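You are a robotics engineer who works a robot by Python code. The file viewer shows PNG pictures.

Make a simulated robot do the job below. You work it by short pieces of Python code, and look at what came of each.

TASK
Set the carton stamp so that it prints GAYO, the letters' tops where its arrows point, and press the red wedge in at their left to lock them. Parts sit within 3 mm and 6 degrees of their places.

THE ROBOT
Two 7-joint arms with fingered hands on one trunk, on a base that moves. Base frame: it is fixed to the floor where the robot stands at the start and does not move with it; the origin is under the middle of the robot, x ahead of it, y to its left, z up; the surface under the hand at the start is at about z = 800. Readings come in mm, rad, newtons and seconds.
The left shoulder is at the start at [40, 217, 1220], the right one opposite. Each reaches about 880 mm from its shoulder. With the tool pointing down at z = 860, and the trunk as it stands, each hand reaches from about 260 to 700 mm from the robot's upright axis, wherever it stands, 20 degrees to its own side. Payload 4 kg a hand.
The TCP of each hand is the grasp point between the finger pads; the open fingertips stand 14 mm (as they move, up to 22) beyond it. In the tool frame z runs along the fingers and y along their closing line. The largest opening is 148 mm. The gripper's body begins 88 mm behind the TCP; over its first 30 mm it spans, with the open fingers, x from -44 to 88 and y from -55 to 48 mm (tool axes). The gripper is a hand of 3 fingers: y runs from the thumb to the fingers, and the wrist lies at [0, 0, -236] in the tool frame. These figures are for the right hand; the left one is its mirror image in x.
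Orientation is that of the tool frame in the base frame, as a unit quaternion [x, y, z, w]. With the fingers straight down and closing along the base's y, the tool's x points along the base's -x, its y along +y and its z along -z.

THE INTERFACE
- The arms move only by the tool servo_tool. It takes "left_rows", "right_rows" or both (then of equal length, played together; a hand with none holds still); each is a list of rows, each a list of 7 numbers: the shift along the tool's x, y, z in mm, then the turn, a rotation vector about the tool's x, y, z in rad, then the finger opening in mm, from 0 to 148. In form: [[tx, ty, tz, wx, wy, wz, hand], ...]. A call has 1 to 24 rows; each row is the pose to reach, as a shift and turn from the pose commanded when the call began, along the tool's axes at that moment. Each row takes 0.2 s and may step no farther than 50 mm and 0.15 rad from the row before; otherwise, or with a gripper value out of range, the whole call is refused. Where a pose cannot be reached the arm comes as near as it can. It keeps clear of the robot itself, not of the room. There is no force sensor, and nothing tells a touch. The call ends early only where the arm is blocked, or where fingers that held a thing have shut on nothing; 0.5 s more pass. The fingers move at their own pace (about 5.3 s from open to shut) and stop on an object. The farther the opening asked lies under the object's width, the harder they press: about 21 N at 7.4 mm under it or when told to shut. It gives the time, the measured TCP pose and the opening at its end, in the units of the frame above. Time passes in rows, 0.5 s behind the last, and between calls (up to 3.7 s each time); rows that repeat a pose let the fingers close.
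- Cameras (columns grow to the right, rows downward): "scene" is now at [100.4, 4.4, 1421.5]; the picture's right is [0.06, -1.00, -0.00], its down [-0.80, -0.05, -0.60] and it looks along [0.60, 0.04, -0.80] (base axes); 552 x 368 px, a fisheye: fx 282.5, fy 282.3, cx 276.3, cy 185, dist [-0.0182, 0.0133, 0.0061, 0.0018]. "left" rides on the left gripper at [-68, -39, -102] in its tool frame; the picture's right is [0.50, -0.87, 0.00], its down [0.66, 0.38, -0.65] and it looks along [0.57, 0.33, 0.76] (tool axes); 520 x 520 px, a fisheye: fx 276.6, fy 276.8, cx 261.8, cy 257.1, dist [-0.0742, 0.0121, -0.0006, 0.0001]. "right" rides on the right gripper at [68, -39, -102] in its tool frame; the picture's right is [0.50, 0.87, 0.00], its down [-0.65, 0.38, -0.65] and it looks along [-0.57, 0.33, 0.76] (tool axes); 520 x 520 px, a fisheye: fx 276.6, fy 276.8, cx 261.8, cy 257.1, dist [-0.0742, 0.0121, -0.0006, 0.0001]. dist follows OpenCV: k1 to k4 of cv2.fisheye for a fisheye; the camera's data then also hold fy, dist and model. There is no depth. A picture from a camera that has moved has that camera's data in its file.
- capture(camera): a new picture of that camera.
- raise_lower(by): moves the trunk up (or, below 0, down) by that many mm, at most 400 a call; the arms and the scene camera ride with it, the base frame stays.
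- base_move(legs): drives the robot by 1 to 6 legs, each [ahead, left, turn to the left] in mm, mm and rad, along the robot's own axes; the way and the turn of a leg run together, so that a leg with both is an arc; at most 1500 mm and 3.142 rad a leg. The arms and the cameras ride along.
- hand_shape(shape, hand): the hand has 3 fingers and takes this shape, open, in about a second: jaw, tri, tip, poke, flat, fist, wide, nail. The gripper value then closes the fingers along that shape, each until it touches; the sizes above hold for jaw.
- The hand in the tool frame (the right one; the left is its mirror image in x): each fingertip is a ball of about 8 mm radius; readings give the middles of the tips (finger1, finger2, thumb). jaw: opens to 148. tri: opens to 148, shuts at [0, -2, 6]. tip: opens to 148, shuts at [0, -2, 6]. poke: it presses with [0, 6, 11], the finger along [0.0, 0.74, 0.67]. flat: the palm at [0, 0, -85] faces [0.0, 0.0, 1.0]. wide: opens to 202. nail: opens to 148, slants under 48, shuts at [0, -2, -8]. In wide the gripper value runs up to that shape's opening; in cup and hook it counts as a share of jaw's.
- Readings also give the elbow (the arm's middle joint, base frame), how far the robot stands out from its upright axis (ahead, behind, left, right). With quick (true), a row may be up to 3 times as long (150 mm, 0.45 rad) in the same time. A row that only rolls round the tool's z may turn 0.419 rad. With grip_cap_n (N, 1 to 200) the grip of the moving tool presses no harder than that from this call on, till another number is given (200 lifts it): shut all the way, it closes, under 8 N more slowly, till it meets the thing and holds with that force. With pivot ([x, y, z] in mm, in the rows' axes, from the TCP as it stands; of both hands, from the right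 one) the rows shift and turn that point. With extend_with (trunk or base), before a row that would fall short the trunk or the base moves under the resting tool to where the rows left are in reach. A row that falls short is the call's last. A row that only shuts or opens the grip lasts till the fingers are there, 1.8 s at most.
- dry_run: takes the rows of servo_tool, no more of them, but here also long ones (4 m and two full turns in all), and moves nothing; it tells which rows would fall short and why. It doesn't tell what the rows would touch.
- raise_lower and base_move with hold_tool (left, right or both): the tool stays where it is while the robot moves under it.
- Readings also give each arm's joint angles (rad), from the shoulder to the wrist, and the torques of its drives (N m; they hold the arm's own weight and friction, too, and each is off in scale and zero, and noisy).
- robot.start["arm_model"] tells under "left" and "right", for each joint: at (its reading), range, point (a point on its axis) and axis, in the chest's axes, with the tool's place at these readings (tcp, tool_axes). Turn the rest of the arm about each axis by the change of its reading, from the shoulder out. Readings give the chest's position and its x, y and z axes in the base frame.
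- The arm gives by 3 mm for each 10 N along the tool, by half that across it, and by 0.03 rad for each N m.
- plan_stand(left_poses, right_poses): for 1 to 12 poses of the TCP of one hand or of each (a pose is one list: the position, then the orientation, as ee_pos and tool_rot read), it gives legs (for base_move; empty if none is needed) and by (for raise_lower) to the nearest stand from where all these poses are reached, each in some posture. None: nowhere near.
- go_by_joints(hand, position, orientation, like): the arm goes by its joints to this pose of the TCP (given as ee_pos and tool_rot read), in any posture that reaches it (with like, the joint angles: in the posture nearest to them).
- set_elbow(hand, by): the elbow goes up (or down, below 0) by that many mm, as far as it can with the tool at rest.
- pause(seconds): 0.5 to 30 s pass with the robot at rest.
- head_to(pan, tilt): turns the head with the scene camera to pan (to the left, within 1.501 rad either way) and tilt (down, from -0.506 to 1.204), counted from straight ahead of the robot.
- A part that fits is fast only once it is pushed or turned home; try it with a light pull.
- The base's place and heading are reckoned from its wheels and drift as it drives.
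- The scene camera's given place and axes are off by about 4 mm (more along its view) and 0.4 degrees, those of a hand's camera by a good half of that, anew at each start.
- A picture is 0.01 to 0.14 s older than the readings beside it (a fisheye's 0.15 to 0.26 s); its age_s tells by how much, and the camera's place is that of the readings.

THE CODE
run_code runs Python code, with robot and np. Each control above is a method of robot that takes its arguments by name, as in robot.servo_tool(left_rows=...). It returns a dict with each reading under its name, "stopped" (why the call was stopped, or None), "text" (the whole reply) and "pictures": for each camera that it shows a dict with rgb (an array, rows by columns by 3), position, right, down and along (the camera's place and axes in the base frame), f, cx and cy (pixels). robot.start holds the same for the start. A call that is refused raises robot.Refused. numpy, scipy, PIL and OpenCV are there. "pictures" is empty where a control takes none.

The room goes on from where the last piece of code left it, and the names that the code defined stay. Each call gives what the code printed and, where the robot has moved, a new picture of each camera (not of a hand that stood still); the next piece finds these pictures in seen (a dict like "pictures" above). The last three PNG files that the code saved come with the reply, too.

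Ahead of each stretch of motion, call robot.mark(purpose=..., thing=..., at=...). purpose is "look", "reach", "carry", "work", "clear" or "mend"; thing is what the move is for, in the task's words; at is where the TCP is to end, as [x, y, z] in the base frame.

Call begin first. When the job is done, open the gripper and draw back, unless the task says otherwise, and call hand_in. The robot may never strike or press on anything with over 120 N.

Request:
begin()

```text
The code runs in /workdir/runs/start0.
time_s: 0.0
left_ee_pos: [400.3, 211.5, 1196.1]
left_tool_rot: [0.0, 1.0, 0.0, 0.0]
left_finger_gap: 147.6
left_shape: jaw
left_fingertips: [[-71.1, 40.4, 6.0], [70.2, 40.5, 5.5], [0.8, -82.2, 6.7]]
left_joint angles: [2.723, 0.548, -2.492, 1.963, 2.834, -1.457, 2.791]
left_joint torques: [13.43, -2.96, 4.28, -5.1, -0.05, -0.13, -0.05]
left_elbow: [190.0, 390.8, 1505.7]
right_ee_pos: [340.2, -174.9, 1106.6]
right_tool_rot: [0.0, 1.0, 0.0, -0.001]
right_finger_gap: 148.1
right_shape: jaw
right_fingertips: [[70.8, 40.9, 5.9], [-71.4, 41.1, 6.1], [0.1, -82.1, 6.2]]
right_joint angles: [1.682, 0.744, -1.21, 2.318, -2.054, 2.309, 2.361]
right_joint torques: [9.53, -0.6, 5.62, 0.91, 0.18, -0.1, -0.25]
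right_elbow: [326.0, -442.9, 1260.7]
trunk travel left (down, up): [-391.0, 115.0]
robot x, y, heading: [0.5, 1.0, 0.002]
stands out: [495.0, 276.0, 468.0, 516.0]
chest position: [5.6, -0.7, 1219.4]
chest axes: [[1.0, 0.0, -0.0038], [0.0, 1.0, 0.0001], [0.0038, -0.0001, 1.0]]
head pan, tilt: [0.061, 0.92]
at 0 s; pictures: scene, right, left
```

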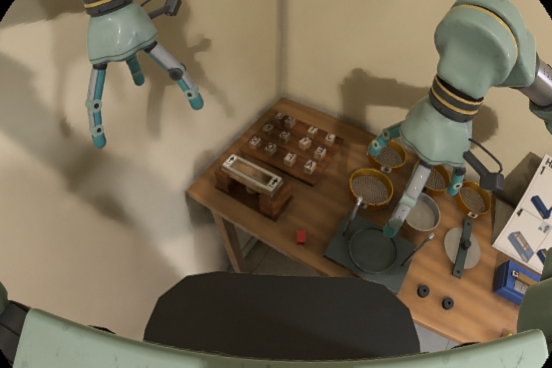

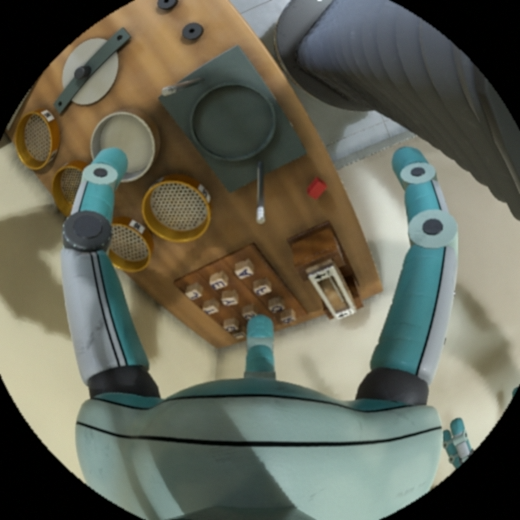

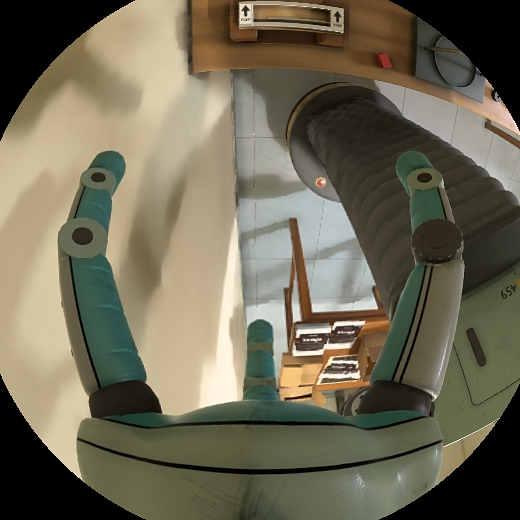

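```python
import cv2
from PIL import Image
print(robot.start.keys())
print(robot.start['arm_model'])
P=robot.start['pictures']
for k,v in P.items():
    print(k,{a:b for a,b in v.items() if a!='rgb'})
def crop(pic,box,s,name):
    im=Image.fromarray(pic['rgb'] if isinstance(pic,dict) else pic).crop(box)
    im=im.resize((int(im.width*s),int(im.height*s)),Image.BICUBIC); im.save(name)
crop(P['scene'],(180,85,360,265),6,'a.png')
crop(P['right'],(160,160,400,360),5,'b.png')
crop(P['left'],(190,0,420,90),6,'c.png')
```

```text
dict_keys(['stopped', 'text', 'time_s', 'left_ee_pos', 'left_tool_rot', 'left_finger_gap', 'left_shape', 'left_fingertips', 'left_joint angles', 'left_joint torques', 'left_elbow', 'right_ee_pos', 'right_tool_rot', 'right_finger_gap', 'right_shape', 'right_fingertips', 'right_joint angles', 'right_joint torques', 'right_elbow', 'trunk travel left (down, up)', 'robot x, y, heading', 'stands out', 'chest position', 'chest axes', 'head pan, tilt', 'pictures', 'arm_model'])
{'left': {'at': [2.72289, 0.54734, -2.49268, 1.96332, 2.83476, -1.45752, 2.79148], 'range': [[-1.15192, 2.96706], [-0.40143, 2.56563], [-2.56563, 2.56563], [0.03491, 2.51327], [-2.86234, 2.86234], [-2.86234, 2.86234], [-3.00197, 3.00197]], 'point': [[35.4, 146.5, 0.9], [35.4, 216.7, 0.9], [73.1, 273.7, 86.6], [186.9, 391.2, 285.3], [264.9, 339.7, 277.3], [389.4, 212.0, 215.0], [389.8, 212.0, 160.0]], 'axis': [[0.0, -1.0, 0.0001], [-0.9151, 0.0, 0.4032], [-0.3443, -0.5204, -0.7814], [0.3859, 0.6803, -0.6231], [-0.6591, 0.6759, 0.3298], [-0.817, -0.2977, 0.4938], [-0.0078, 0.0, 1.0]], 'slides': [False, False, False, False, False, False, False], 'tcp': [391.2, 212.0, -20.6], 'tool_axes': [[-1.0, -0.0007, -0.0078], [-0.0007, 1.0, -0.0001], [0.0078, 0.0, -1.0]]}, 'right': {'at': [1.68232, 0.74264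, -1.20899, 2.3171, -2.05338, 2.30855, 2.36108], 'range': [[-1.15192, 2.96706], [-0.40143, 2.56563], [-2.56563, 2.56563], [0.03491, 2.51327], [-2.86234, 2.86234], [-2.86234, 2.86234], [-3.00197, 3.00197]], 'point': [[35.4, -146.3, 1.0], [35.4, -216.5, 1.0], [115.6, -290.6, 10.3], [320.3, -442.7, 44.7], [342.6, -357.8, 77.8], [330.3, -175.5, 125.8], [330.6, -175.5, 70.8]], 'axis': [[0.0, -1.0, 0.0001], [0.1151, -0.0001, -0.9934], [0.7318, -0.6763, 0.0848], [-0.3454, -0.2607, 0.9015], [-0.0655, 0.965, 0.254], [-0.612, 0.6094, -0.504], [0.0065, 0.0002, -1.0]], 'slides': [False, False, False, False, False, False, False], 'tcp': [331.8, -175.5, -109.9], 'tool_axes': [[-1.0, 0.0001, -0.0066], [0.0001, 1.0, 0.0002], [0.0065, 0.0002, -1.0]]}}
scene {'position': array([ 100.4,    4.4, 1421.5]), 'right': array([ 6.040e-02, -9.982e-01, -3.000e-04]), 'down': array([-0.7966, -0.048 , -0.6027]), 'along': array([ 0.6015,  0.0366, -0.798 ]), 'f': 282.5, 'cx': 276.3, 'cy': 185.0, 'fy': 282.3, 'dist': array([-0.0182,  0.0133,  0.0061,  0.0018]), 'model': 'fisheye', 'age_s': 0.168}
right {'position': array([ 272.4, -214.9, 1208.2]), 'right': array([-0.5005,  0.8657,  0.0016]), 'down': array([0.6557, 0.3778, 0.6537]), 'along': array([ 0.5653,  0.3284, -0.7567]), 'f': 276.6, 'cx': 261.8, 'cy': 257.1, 'fy': 276.8, 'dist': array([-0.0742,  0.0121, -0.0006,  0.0001]), 'model': 'fisheye', 'age_s': 0.175}
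left {'position': array([ 467.8,  174.8, 1298.6]), 'right': array([-4.994e-01, -8.664e-01,  1.000e-04]), 'down': array([-0.6566,  0.3786,  0.6523]), 'along': array([-0.5652,  0.3257, -0.758 ]), 'f': 276.6, 'cx': 261.8, 'cy': 257.1, 'fy': 276.8, 'dist': array([-0.0742,  0.0121, -0.0006,  0.0001]), 'model': 'fisheye', 'age_s': 0.192}
at 0 s; pictures: a.png, b.png, c.png
```

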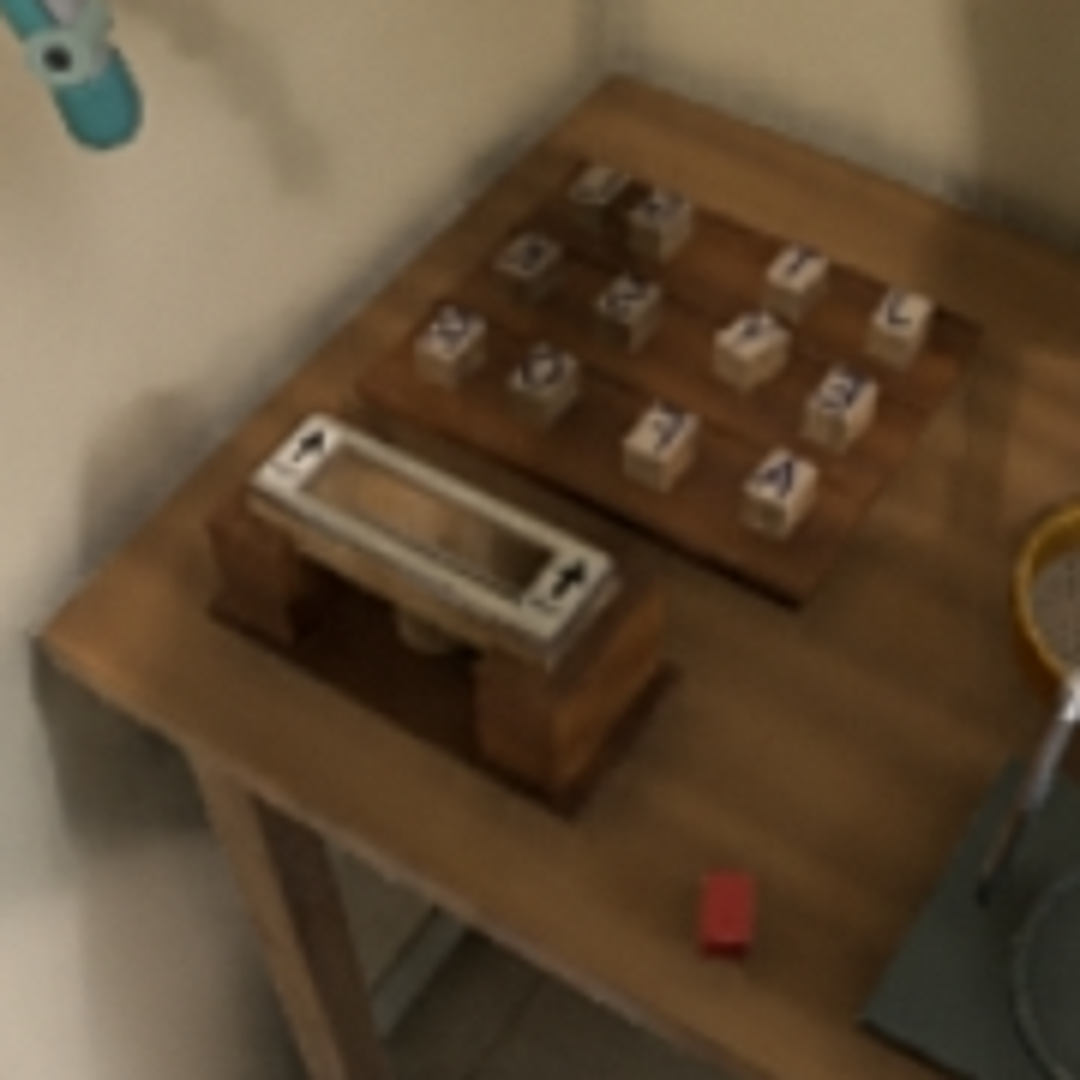

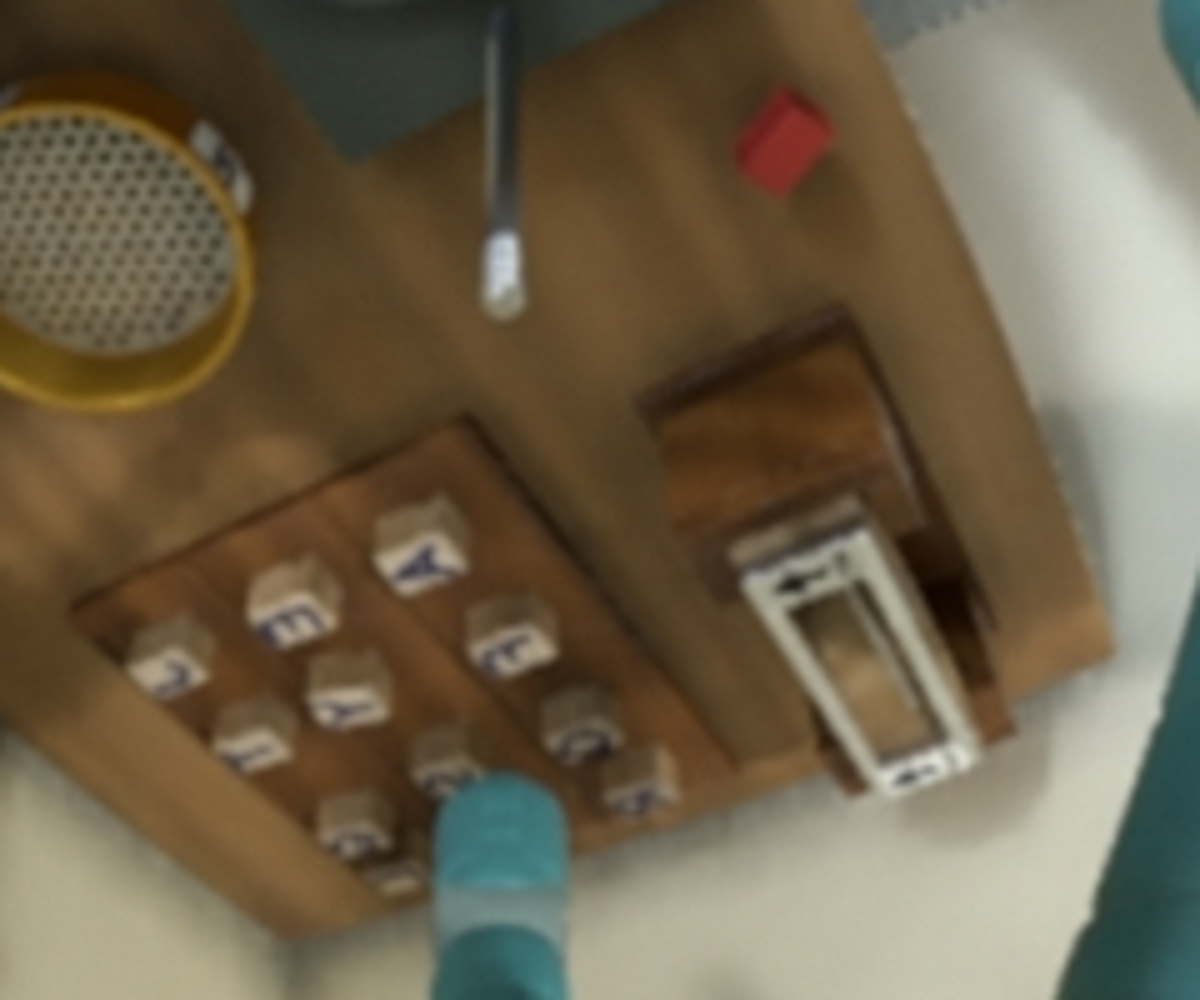

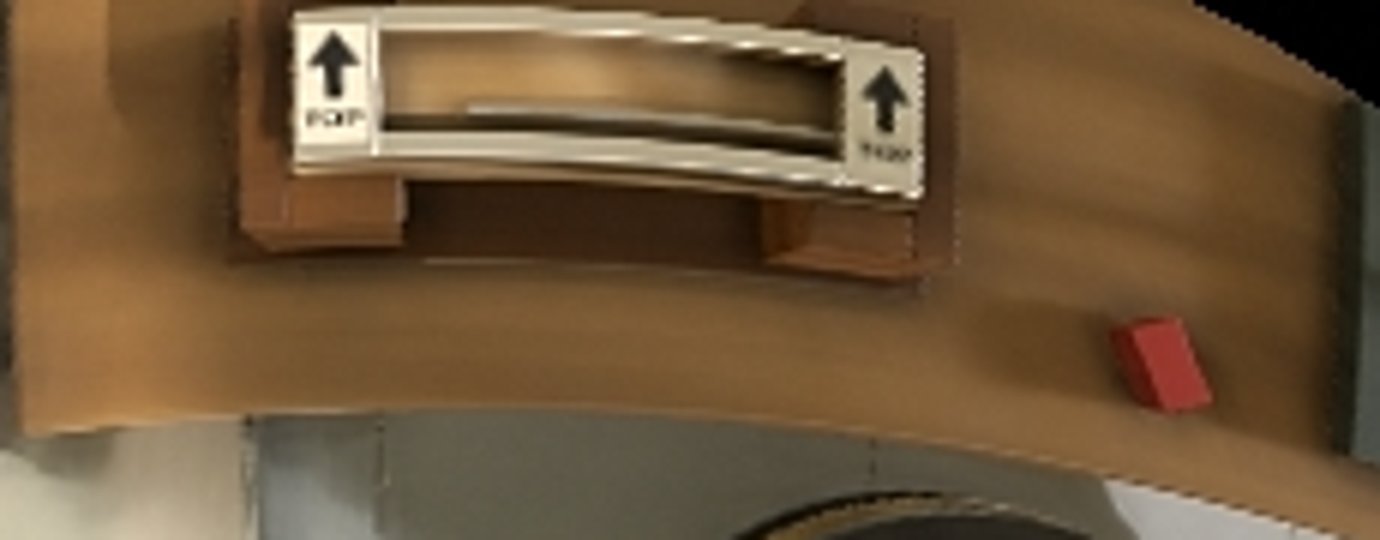

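```python
from scipy.spatial.transform import Rotation as Rot
from scipy.optimize import least_squares
def ray(p,u,v):
    x=(u-p['cx'])/p['f']; y=(v-p['cy'])/p['fy']
    td=np.hypot(x,y); k=p['dist']; t=td
    for i in range(20):
        f=t*(1+k[0]*t**2+k[1]*t**4+k[2]*t**6+k[3]*t**8)-td
        t-=f/(1+3*k[0]*t**2+5*k[1]*t**4+7*k[2]*t**6+9*k[3]*t**8)
    s=np.sin(t)/max(td,1e-9)
    d=np.array(p['right'])*x*s+np.array(p['down'])*y*s+np.array(p['along'])*np.cos(t)
    return d/np.linalg.norm(d)
def proj(p,X):
    X=np.asarray(X,float); d=X-np.array(p['position'])
    x=d@np.array(p['right']);y=d@np.array(p['down']);z=d@np.array(p['along'])
    r=np.hypot(x,y); t=np.arctan2(r,z);k=p['dist']
    td=t*(1+k[0]*t**2+k[1]*t**4+k[2]*t**6+k[3]*t**8)
    s=td/np.maximum(r,1e-9)
    return np.stack([p['cx']+p['f']*x*s,p['cy']+p['fy']*y*s],-1)
def onz(p,u,v,z):
    d=ray(p,u,v);o=np.array(p['position']);return o+d*(z-o[2])/d[2]
def tri(obs):
    A=np.zeros((3,3));b=np.zeros(3)
    for p,u,v in obs:
        d=ray(p,u,v);M=np.eye(3)-np.outer(d,d);A+=M;b+=M@np.array(p['position'])
    X=np.linalg.solve(A,b)
    return X,[np.round(proj(p,X)-[u,v],1) for p,u,v in obs]
def avg(cam,n=8):
    ps=[robot.capture(camera=cam)['pictures'][cam] for i in range(n)]
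    q=dict(ps[-1]); q['rgb']=np.clip(np.mean([x['rgb'].astype(float) for x in ps],0)+.5,0,255).astype(np.uint8)
    return q
def ortho(p,c,ang,w,h,z,s=4,name=None,gain=1):
    # picture up = direction ang (deg) in base frame
    a=np.radians(ang); up=np.array([np.cos(a),np.sin(a),0]); rt=np.array([np.sin(a),-np.cos(a),0])
    U,V=np.meshgrid((np.arange(int(w*s))-w*s/2)/s,(np.arange(int(h*s))-h*s/2)/s)
    X=np.array([c[0],c[1],z])+U[...,None]*rt-V[...,None]*up
    m=proj(p,X).astype(np.float32)
    im=cv2.remap(p['rgb'],m[...,0],m[...,1],cv2.INTER_CUBIC)
    if gain!=1: im=np.clip(im.astype(float)*gain,0,255).astype(np.uint8)
    if name: Image.fromarray(im).save(name)
    return im
S0=avg('scene');R0=avg('right');L0=avg('left')
def sc(x,y): return (S0,180+(x+.5)/6-.5,85+(y+.5)/6-.5)
def rc(x,y): return (R0,160+(x+.5)/5-.5,160+(y+.5)/5-.5)
def lc(x,y): return (L0,190+(x+.5)/6-.5,(y+.5)/6-.5)
print('table corner',tri([sc(32,640),rc(1113,653),lc(24,432)]))
print('stamp near left',tri([sc(250,482),rc(975,768),lc(295,158)]))
print('stamp far left',tri([sc(316,412),rc(890,800),lc(295,12)]))
print('stamp near right',tri([sc(546,640),rc(862,520),lc(920,198)]))
print('stamp far right',tri([sc(614,558),rc(742,578),lc(920,48)]))
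print('wedge',tri([sc(728,905),rc(793,150),lc(1168,364)]))
print('tray near right',tri([sc(800,598),rc(466,418)]))
print('tray far right',tri([sc(982,325),rc(72,608)]))
print('A',tri([sc(781,478),rc(422,566)]))
print('table far corner',tri([sc(615,72),rc(290,940)]))
print('post',tri([(S0,361,199),rc(503,300)]))
crop(S0,(180,85,360,265),6,'a.png')
```

```text
table corner (array([531.25383054, 283.59535897, 791.49644933]), [array([2.3, 1.9]), array([1.2, 1.5]), array([-2.3, -0.1])])
stamp near left (array([549.60305885, 167.23685449, 888.73842227]), [array([1.3, 2.4]), array([1.6, 1.8]), array([-1.7, -2. ])])
stamp far left (array([585.3782791 , 145.57049738, 891.47062948]), [array([0.8, 3.2]), array([-0.1,  3.2]), array([-1.2, -0.8])])
stamp near right (array([474.53641022,  37.52997986, 886.15305837]), [array([1.3, 3.7]), array([1.1, 4.1]), array([-0.8, -1.9])])
stamp far right (array([514.30142285,  14.73342001, 888.98102075]), [array([0.6, 3.5]), array([0.2, 4. ]), array([-0.3, -1.5])])
wedge (array([400.00350414, -35.80124092, 819.35336011]), [array([0. , 2.8]), array([0.2, 3.2]), array([ 0.6, -1.2])])
tray near right (array([563.05321541, -68.38696654, 804.87437378]), [array([0.2, 3.2]), array([-1.3,  4.4])])
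tray far right (array([ 757.29776826, -170.68352201,  796.25913802]), [array([-0.5,  3.6]), array([-2.1,  4.6])])
A (array([617.71995925, -57.35045277, 827.27764131]), [array([-0.1,  2.5]), array([-1.3,  3.3])])
table far corner (array([998.3410739 ,  39.42005601, 780.74344698]), [array([-0.7,  2.6]), array([-1.6,  2.8])])
post (array([ 403.58490288, -141.34509479,  982.46658761]), [array([0.2, 1.6]), array([-0.8,  3. ])])
at 0 s; pictures: a.png
```

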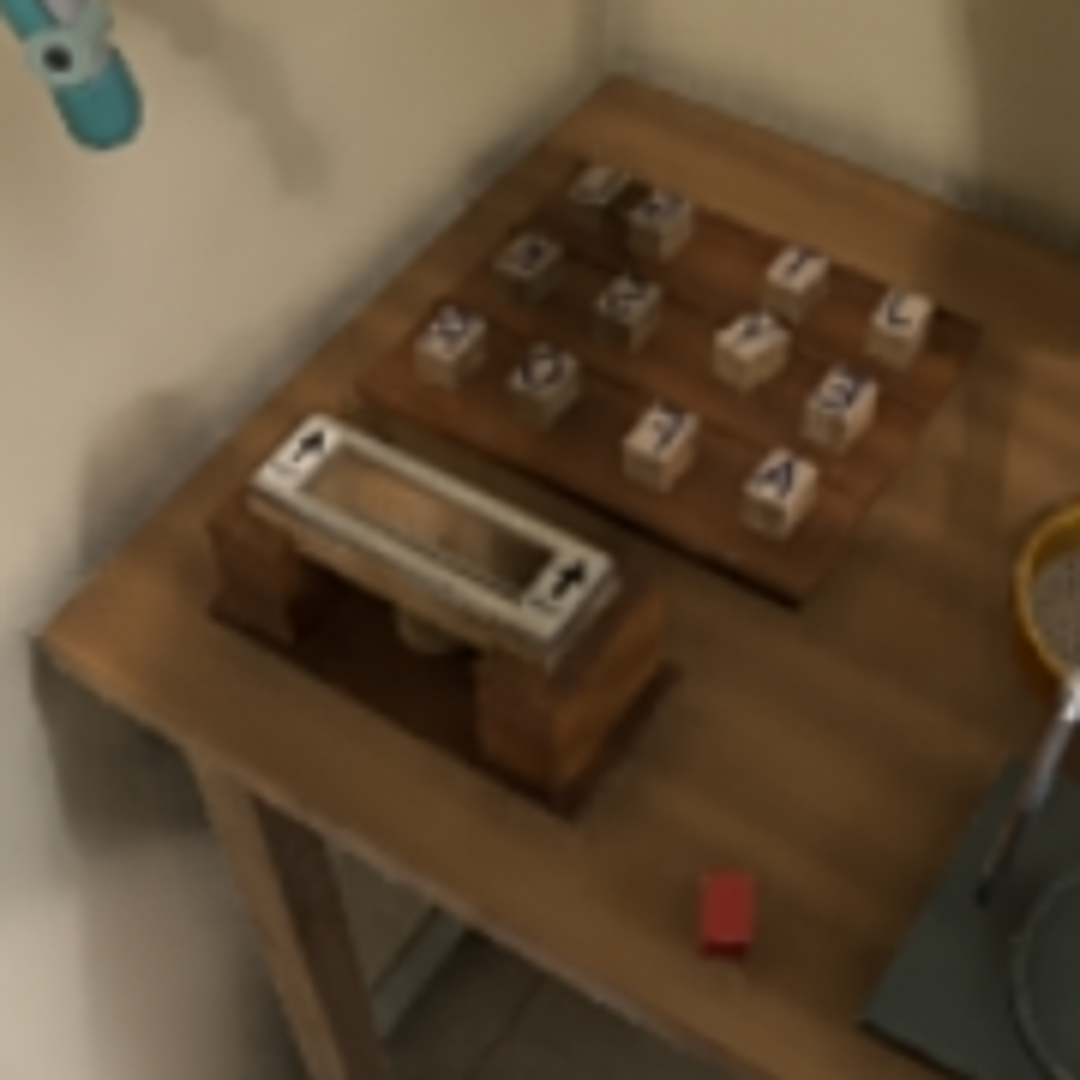

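```python
ortho(S0,(680,0),-29,380,340,828,3,'a.png',1.7)
ortho(R0,(680,0),-29,380,340,828,3,'b.png',1.7)
ortho(L0,(500,50),-29,300,200,888,4,'c.png',1.2)
```

```text
at 0 s; pictures: a.png, b.png, c.png
```

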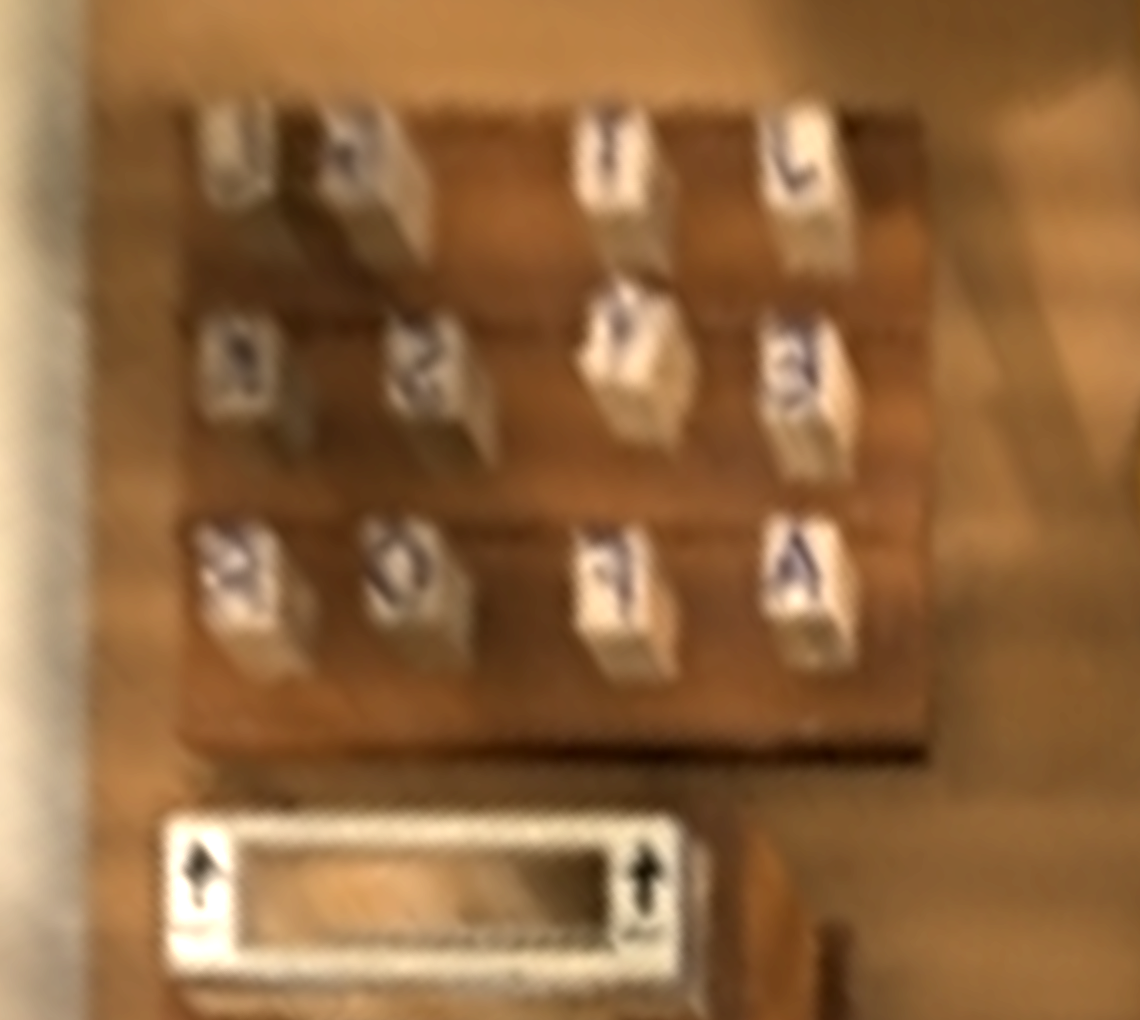

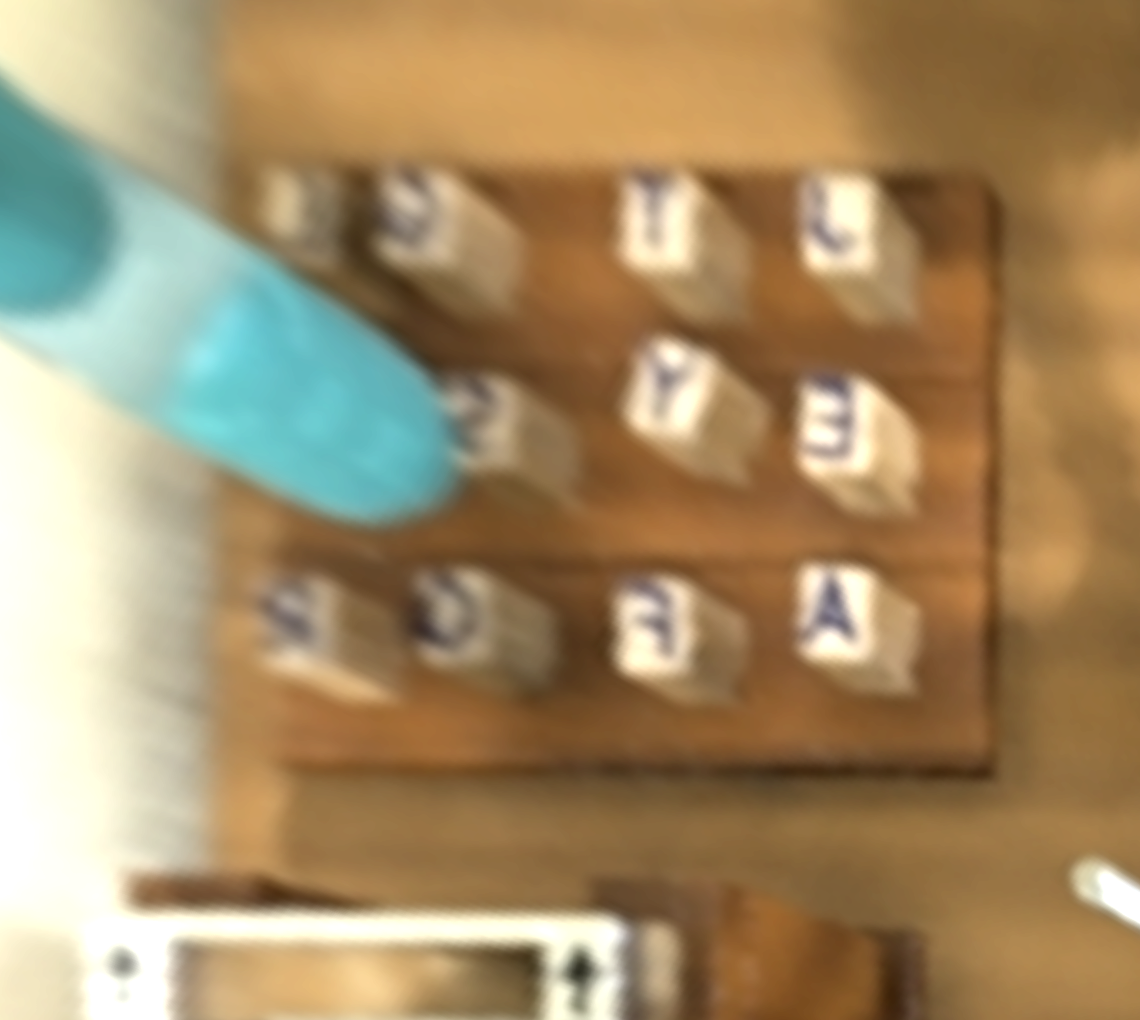

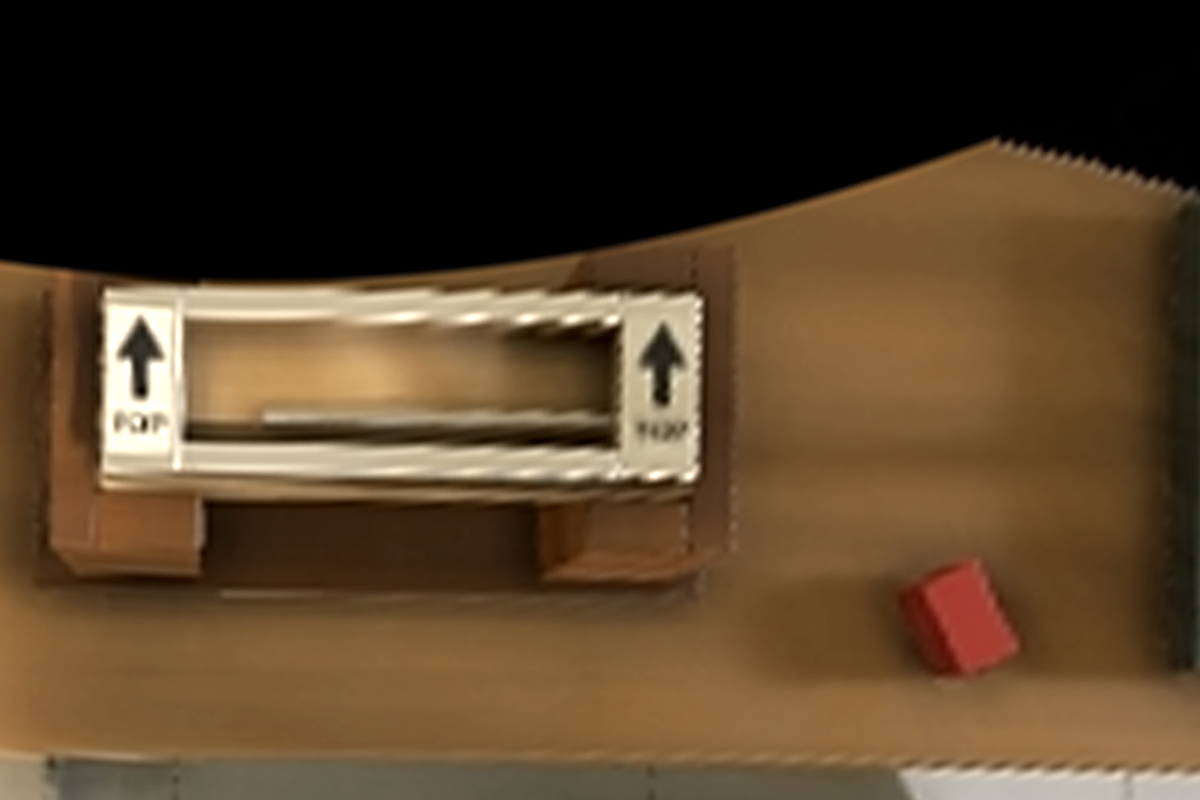

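```python
TA=np.radians(-29)
Uv=np.array([np.cos(TA),np.sin(TA),0]);Vv=np.array([-np.sin(TA),np.cos(TA),0]);Zv=np.array([0,0,1.])
def T2B(u,v,z): return u*Uv+v*Vv+z*Zv
def B2T(X): X=np.asarray(X,float);return np.round([X@Uv,X@Vv,X[2]],1)
def Rdown(deg): # tool x at heading deg (base)
    a=np.radians(deg);x=np.array([np.cos(a),np.sin(a),0]);z=-Zv
    return Rot.from_matrix(np.stack([x,np.cross(z,x),z],1))
q=Rdown(-29).as_quat()
poses=[list(T2B(*p))+list(q) for p in [(715,400,825),(715,400,920),(568,250,825),(420,300,900),(420,390,900),(420,390,960),(367,170,815),(367,170,950)]]
print(robot.plan_stand(left_poses=poses)['text'])
print(robot.plan_stand(right_poses=poses)['text'])
# wall foot, base outline, column in the left picture
for uv in [(232,80),(236,150),(240,250),(243,310)]: print('wall foot',B2T(onz(L0,*uv,0)))
for uv in [(287,135),(300,100),(335,83),(300,180),(335,202)]: print('base',np.round(onz(L0,*uv,250)),np.round(onz(L0,*uv,150)))
for uv in [(360,95),(400,108),(440,135),(480,165),(515,190)]: print('col',[np.round(onz(L0,*uv,z)) for z in (500,800)])
for uv in [(280,272),(200,273),(370,285),(146,335),(420,345)]: print('dark',[np.round(onz(S0,*uv,z)) for z in (250,800,1200,1300)])
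for uv in [(281,5),(281,90)]: print('corner',[B2T(onz(S0,*uv,z)) for z in (800,900,1000)])
print('leg',B2T(onz(S0,215,212,760)))
crop(L0,(0,0,520,520),2,'a.png');crop(S0,(0,0,552,368),2,'b.png');crop(R0,(0,0,520,520),2,'c.png')
```

```text
legs: [[225.0, 75.0, 0.0], [0.0, 0.0, -0.524]]
by: -300.0
legs: [[75.0, 150.0, 0.0], [0.0, 0.0, 1.571]]
by: -300.0
wall foot [264.3 515.2   0. ]
wall foot [-100.9  512.8    0. ]
wall foot [-733.9  529.8    0. ]
wall foot [-1318.1   549.3     0. ]
base [176. 231. 250.] [148. 236. 150.]
base [283. 117. 250.] [265. 112. 150.]
base [291. -39. 250.] [274. -59. 150.]
base [-27. 276. 250.] [-74. 285. 150.]
base [-197.  183.  250.] [-260.  183.  150.]
col [array([270., -43., 500.]), array([345.,  39., 800.])]
col [array([ 186., -157.,  500.]), array([292., -33., 800.])]
col [array([  45., -286.,  500.]), array([ 204., -113.,  800.])]
col [array([-143., -473.,  500.]), array([  87., -229.,  800.])]
col [array([-365., -735.,  500.]), array([ -52., -393.,  800.])]
dark [array([512.,  14., 250.]), array([319.,   9., 800.]), array([ 178.,    6., 1200.]), array([ 143.,    5., 1300.])]
dark [array([476., 365., 250.]), array([300., 196., 800.]), array([ 171.,   73., 1200.]), array([ 139.,   42., 1300.])]
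dark [array([ 459., -386.,  250.]), array([ 291., -202.,  800.]), array([ 168.,  -69., 1200.]), array([ 138.,  -36., 1300.])]
dark [array([153., 562., 250.]), array([128., 300., 800.]), array([ 110.,  110., 1200.]), array([ 106.,   62., 1300.])]
dark [array([ 168., -604.,  250.]), array([ 136., -318.,  800.]), array([ 113., -111., 1200.]), array([ 107.,  -59., 1300.])]
corner [array([1905.9, 1169.5,  800. ]), array([1613. ,  989.8,  900. ]), array([1320.2,  810. , 1000. ])]
corner [array([884.1, 538.9, 800. ]), array([755.6, 460.6, 900. ]), array([ 627.2,  382.4, 1000. ])]
leg [335.7 414.4 760. ]
at 0 s; pictures: scene, a.png, b.png, c.png
```

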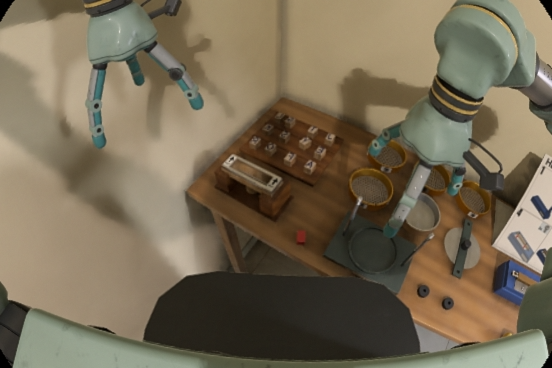

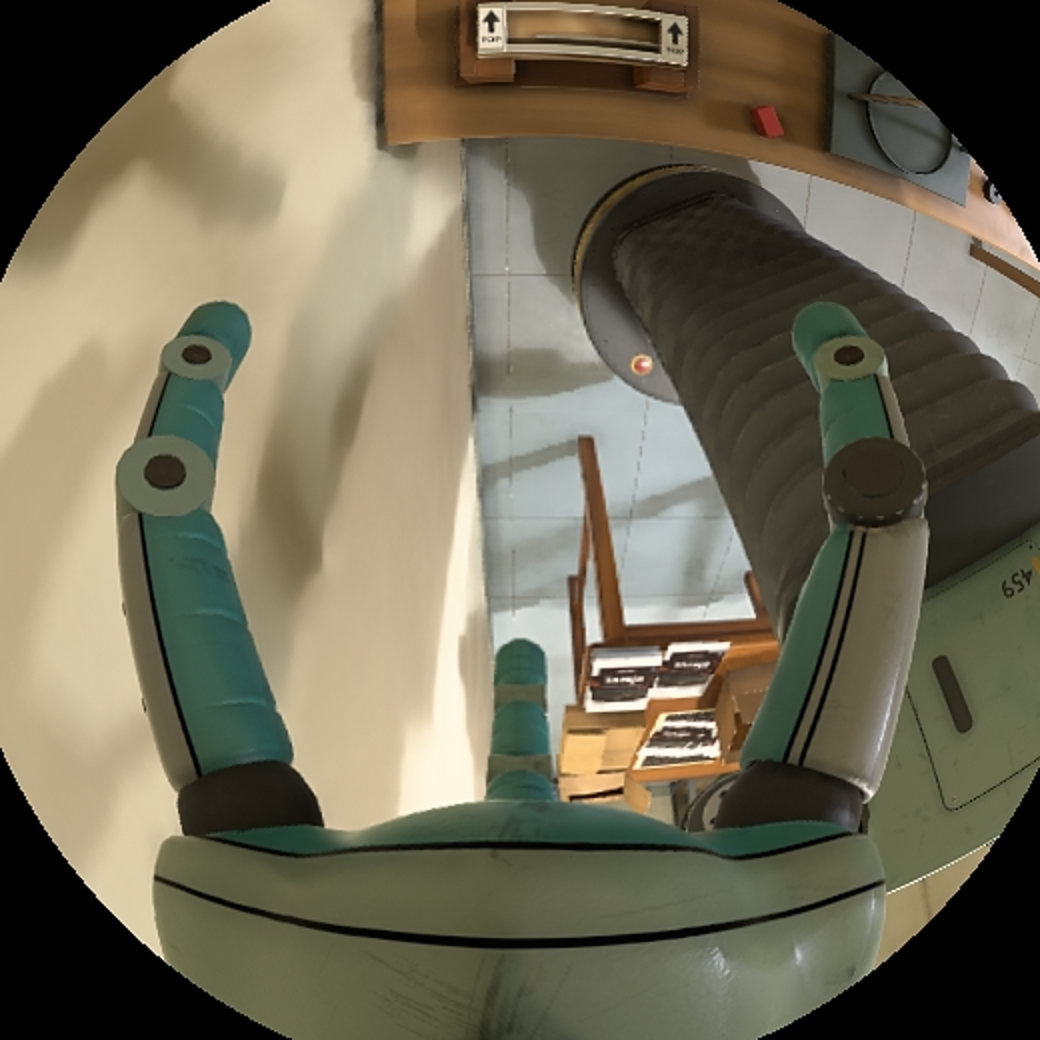

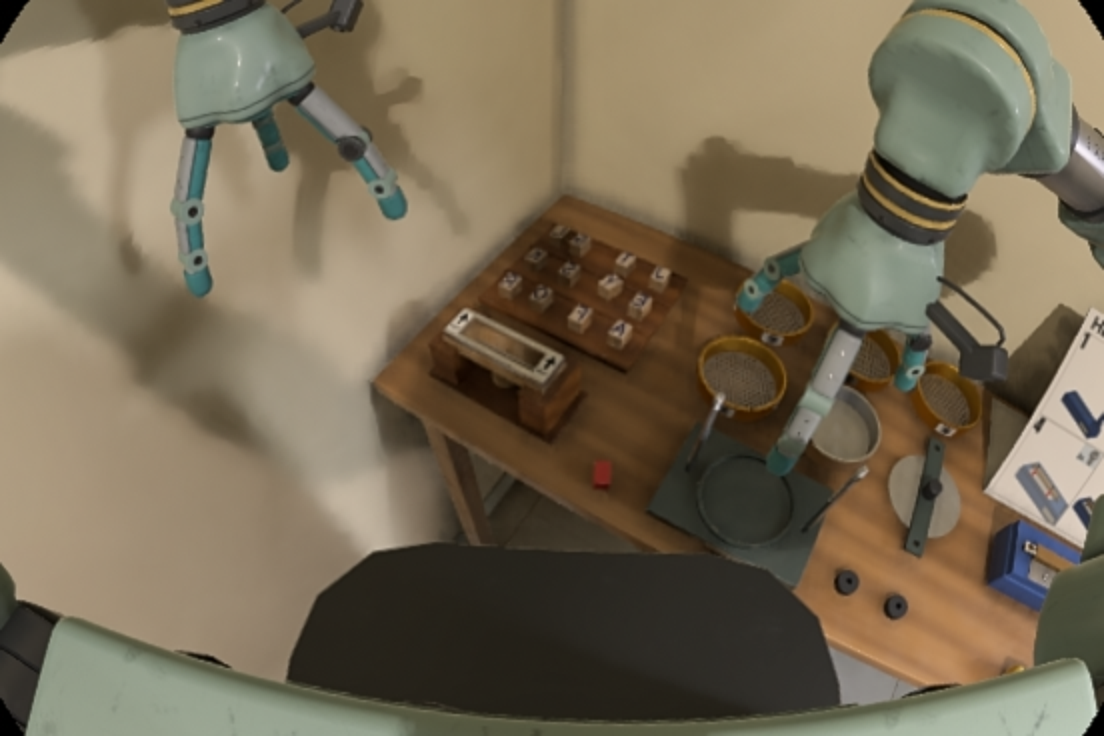

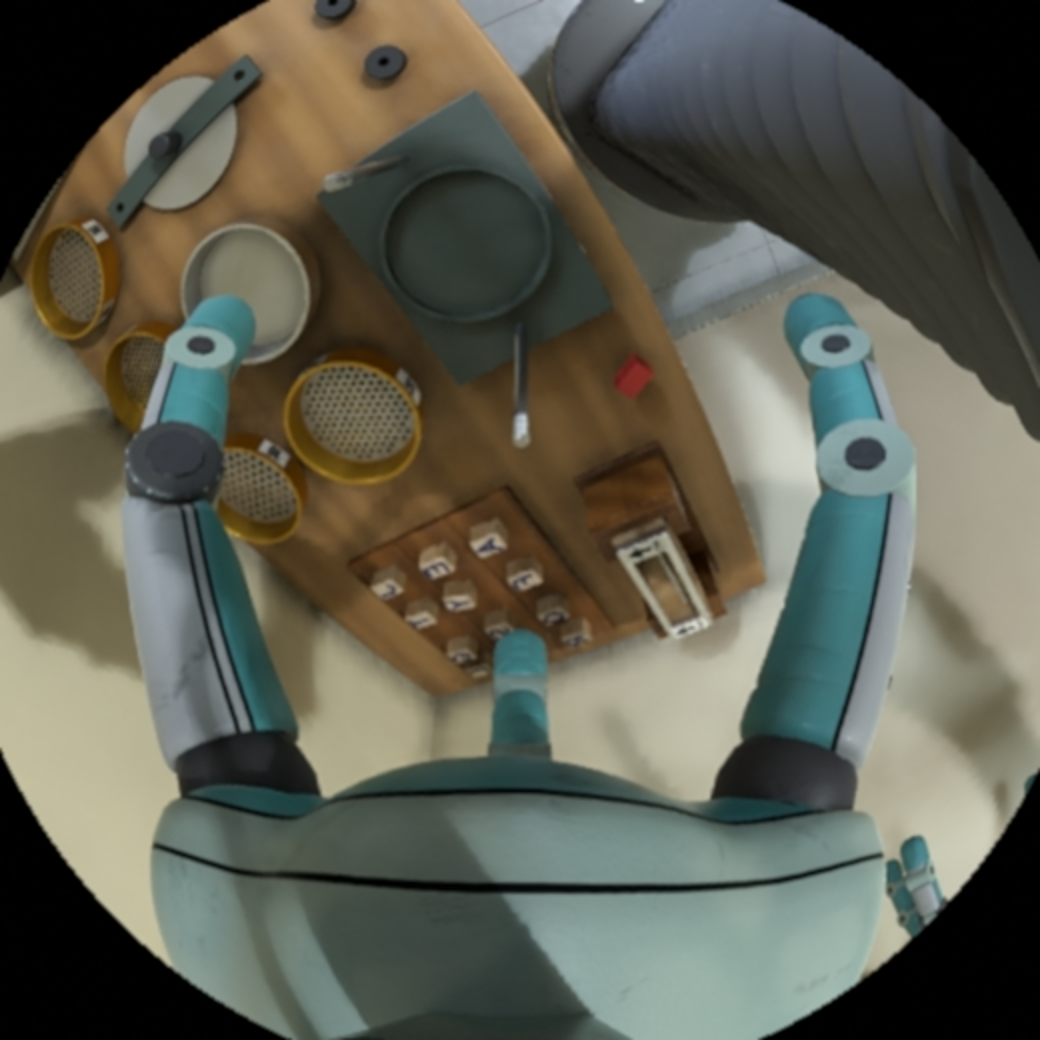

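```python
for uv in [(375,110),(410,135),(450,160),(490,195),(518,218)]:
    d=ray(R0,*uv);o=R0['position'];print([np.round(o+d*(y-o[1])/d[1]) for y in (0,60,100)])
AM=robot.start['arm_model']
def fk(hand,q):
    m=AM[hand];R=np.eye(3);t=np.zeros(3);pts=[]
    for i in range(7):
        p=np.array(m['point'][i]);a=np.array(m['axis'][i]);a=a/np.linalg.norm(a)
        pts.append(R@p+t)
        Ri=Rot.from_rotvec(a*(q[i]-m['at'][i])).as_matrix()
        t=t+R@(p-Ri@p);R=R@Ri
    return R@np.array(m['tcp'])+t,R@np.array(m['tool_axes']).T,np.array(pts)
print(fk('left',AM['left']['at']))
p=np.array(AM['left']['point']);print(np.linalg.norm(p[3]-p[1]),np.linalg.norm(p[5]-p[3]))
r=robot.dry_run(left_rows=[[-100,-50,200,0,0,3.1,50]])
print(r)
```

```text
[array([222.,   0., 717.]), array([209.,  60., 579.]), array([199., 100., 488.])]
[array([230.,   0., 866.]), array([218.,  60., 771.]), array([211., 100., 707.])]
[array([226.,   0., 966.]), array([214.,  60., 898.]), array([205., 100., 853.])]
[array([ 227.,    0., 1043.]), array([215.,  60., 996.]), array([206., 100., 965.])]
[array([ 223.,    0., 1084.]), array([ 210.,   60., 1049.]), array([ 201.,  100., 1026.])]
(array([391.2, 212. , -20.6]), array([[-1.0e+00, -7.0e-04,  7.8e-03],
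       [-7.0e-04,  1.0e+00,  0.0e+00],
       [-7.8e-03, -1.0e-04, -1.0e+00]]), array([[ 35.4, 146.5,   0.9],
       [ 35.4, 216.7,   0.9],
       [ 73.1, 273.7,  86.6],
       [186.9, 391.2, 285.3],
       [264.9, 339.7, 277.3],
       [389.4, 212. , 215. ],
       [389.8, 212. , 160. ]]))
366.4503513438076 279.39395125879156
{'stopped': None, 'text': 'every row is in reach\nleft fingertips at the last pose, as now bent (base frame): [[430.0, 118.0, 990.0], [572.0, 124.0, 991.0], [496.0, 244.0, 991.0]]', 'every row is in reach': '', 'left fingertips at the last pose, as now bent (base frame)': [[430.0, 118.0, 990.0], [572.0, 124.0, 991.0], [496.0, 244.0, 991.0]], 'pictures': {}}
at 0 s; pictures: scene
```

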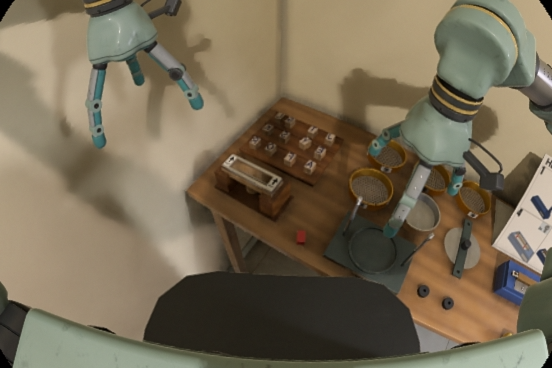

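```python
rng=np.array(AM['left']['range'])
def chest(u,v,hd,dz=0):
    Rc=Rot.from_euler('z',np.radians(hd)).as_matrix()
    return T2B(u,v,1219.4+dz)+Rc@np.array([5,0,0]),Rc
def err(q,pc,Rc,X,R):
    t,Rm,_=fk('left',q)
    return np.r_[(Rc.T@(X-pc)-t)/300,Rot.from_matrix(Rc.T@R@Rm.T).as_rotvec()]
def track(q,pc,Rc,X,R,n=20,rv=None):
    t,Rm,_=fk('left',q);X0=pc+Rc@t;R0_=Rc@Rm
    if rv is None: rv=Rot.from_matrix(R@R0_.T).as_rotvec()
    q=np.array(q,float);mv=-1e9
    for s in np.linspace(0,1,n+1)[1:]:
        Xs=X0+(X-X0)*s;Rs=Rot.from_rotvec(rv*s).as_matrix()@R0_
        for it in range(3):
            e=err(q,pc,Rc,Xs,Rs)
            J=np.stack([(e-err(q+1e-4*np.eye(7)[i],pc,Rc,Xs,Rs))/1e-4 for i in range(7)],1)
            q=q+J.T@np.linalg.solve(J@J.T+1e-5*np.eye(6),e)
        mv=max(mv,B2T(pc+Rc@fk('left',q)[2][3])[1])
    return q,B2T(pc+Rc@fk('left',q)[2][3]),mv,np.linalg.norm(err(q,pc,Rc,Xs,Rs))
for st in [(95,0,-29,-50),(90,0,-40,-50),(90,-30,-45,0),(80,0,-50,0)]:
    pc,Rc=chest(*st);q=np.array(AM['left']['at']);print(st,'shoulder',B2T(pc+Rc@np.array([35,217,0])))
    R=Rdown(-29).as_matrix()
    rv=np.array([0,0,np.radians(-29-(180+st[2]))])
    for p in [(600,330,950),(715,400,825),(420,300,900),(568,250,825),(420,390,900),(367,170,815)]:
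        q,e,mv,er=track(q,pc,Rc,T2B(*p),R,8,rv);rv=None
        print('  ',p,np.round(q,2),e,mv,round(er,3))
```

```text
(95, 0, -29, -50) shoulder [ 135.   217.  1169.4]
   (600, 330, 950) [ 1.7   0.93 -1.72  1.67  2.23 -1.85 -0.26] [ 375.   492.6 1197.7] 492.6 0.0
   (715, 400, 825) [ 1.39  0.64 -1.59  0.79  2.05 -1.65 -0.92] [ 441.   411.  1114.1] 488.4 0.0
   (420, 300, 900) [ 1.62  1.2  -1.77  2.41  2.   -1.75  0.18] [ 294.4  546.9 1171.9] 546.9 0.0
   (568, 250, 825) [ 1.43  0.82 -1.73  1.82  1.89 -1.6  -0.07] [ 402.1  464.4 1128.2] 538.6 0.0
   (420, 390, 900) [ 1.59  1.44 -1.73  2.27  2.03 -1.77 -0.19] [ 212.9  574.9 1167.2] 574.9 0.0
   (367, 170, 815) [ 1.35  0.74 -1.89  2.53  1.63 -1.74  0.81] [ 416.7  440.6 1099.4] 570.4 0.0
(90, 0, -40, -50) shoulder [ 170.7  205.4 1169.4]
   (600, 330, 950) [ 1.85  1.21 -1.9   1.81  2.23 -1.81 -0.23] [ 382.7  502.2 1204.8] 502.2 0.0
   (715, 400, 825) [ 1.47  0.97 -1.82  1.05  2.13 -1.5  -0.87] [ 450.6  440.1 1141.5] 498.5 0.0
   (420, 300, 900) [ 1.76  1.49 -1.94  2.51  1.98 -1.75  0.19] [ 297.9  548.8 1170.9] 548.8 0.0
   (568, 250, 825) [ 1.56  1.07 -1.93  1.96  1.84 -1.46 -0.05] [ 424.6  469.2 1157.7] 541.1 0.0
   (420, 390, 900) [ 1.76  1.75 -1.87  2.36  2.04 -1.83 -0.19] [ 206.7  569.4 1154.6] 569.4 0.0
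   (367, 170, 815) [ 1.44  0.9  -2.09  2.65  1.47 -1.63  0.94] [ 462.7  422.  1124.1] 567.1 0.0
(90, -30, -45, 0) shoulder [ 188.3  167.6 1219.4]
   (600, 330, 950) [ 1.91  1.39 -2.09  1.83  2.09 -1.66 -0.37] [ 373.8  482.9 1237.3] 482.9 0.0
   (715, 400, 825) [ 1.46  1.06 -2.05  0.98  2.22 -1.27 -1.08] [ 464.9  405.3 1185. ] 477.6 0.0
   (420, 300, 900) [ 1.79  1.72 -2.15  2.47  1.76 -1.65  0.  ] [ 266.   524.6 1197.8] 524.6 0.0
   (568, 250, 825) [ 1.64  1.19 -2.23  1.94  1.69 -1.19 -0.17] [ 432.2  440.8 1212.9] 518.5 0.0
   (420, 390, 900) [ 1.81  1.96 -2.05  2.28  1.86 -1.73 -0.4 ] [ 183.1  531.3 1179.7] 531.3 0.0
   (367, 170, 815) [ 1.48  1.   -2.45  2.6   1.07 -1.39  0.91] [ 473.1  394.4 1178.9] 531.4 0.0
(80, 0, -50, 0) shoulder [ 195.1  188.3 1219.4]
   (600, 330, 950) [ 2.01  1.46 -2.17  1.89  2.08 -1.69 -0.28] [ 385.7  500.7 1232.5] 500.7 0.0
   (715, 400, 825) [ 1.54  1.14 -2.17  1.08  2.21 -1.2  -1.02] [ 473.3  425.7 1198.3] 495.8 0.0
   (420, 300, 900) [ 1.87  1.76 -2.23  2.53  1.75 -1.7   0.12] [ 288.7  540.8 1188.8] 540.8 0.0
   (568, 250, 825) [ 1.72  1.22 -2.34  1.98  1.66 -1.15 -0.08] [ 453.7  447.7 1221.6] 533.8 0.0
   (420, 390, 900) [ 1.87  2.04 -2.08  2.35  1.87 -1.81 -0.29] [ 192.6  549.9 1163.8] 549.9 0.0
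   (367, 170, 815) [ 1.53  0.91 -2.55  2.61  1.   -1.36  1.11] [ 515.   363.9 1186.8] 549.8 0.0
at 0 s; pictures: none, as the robot has not moved
```

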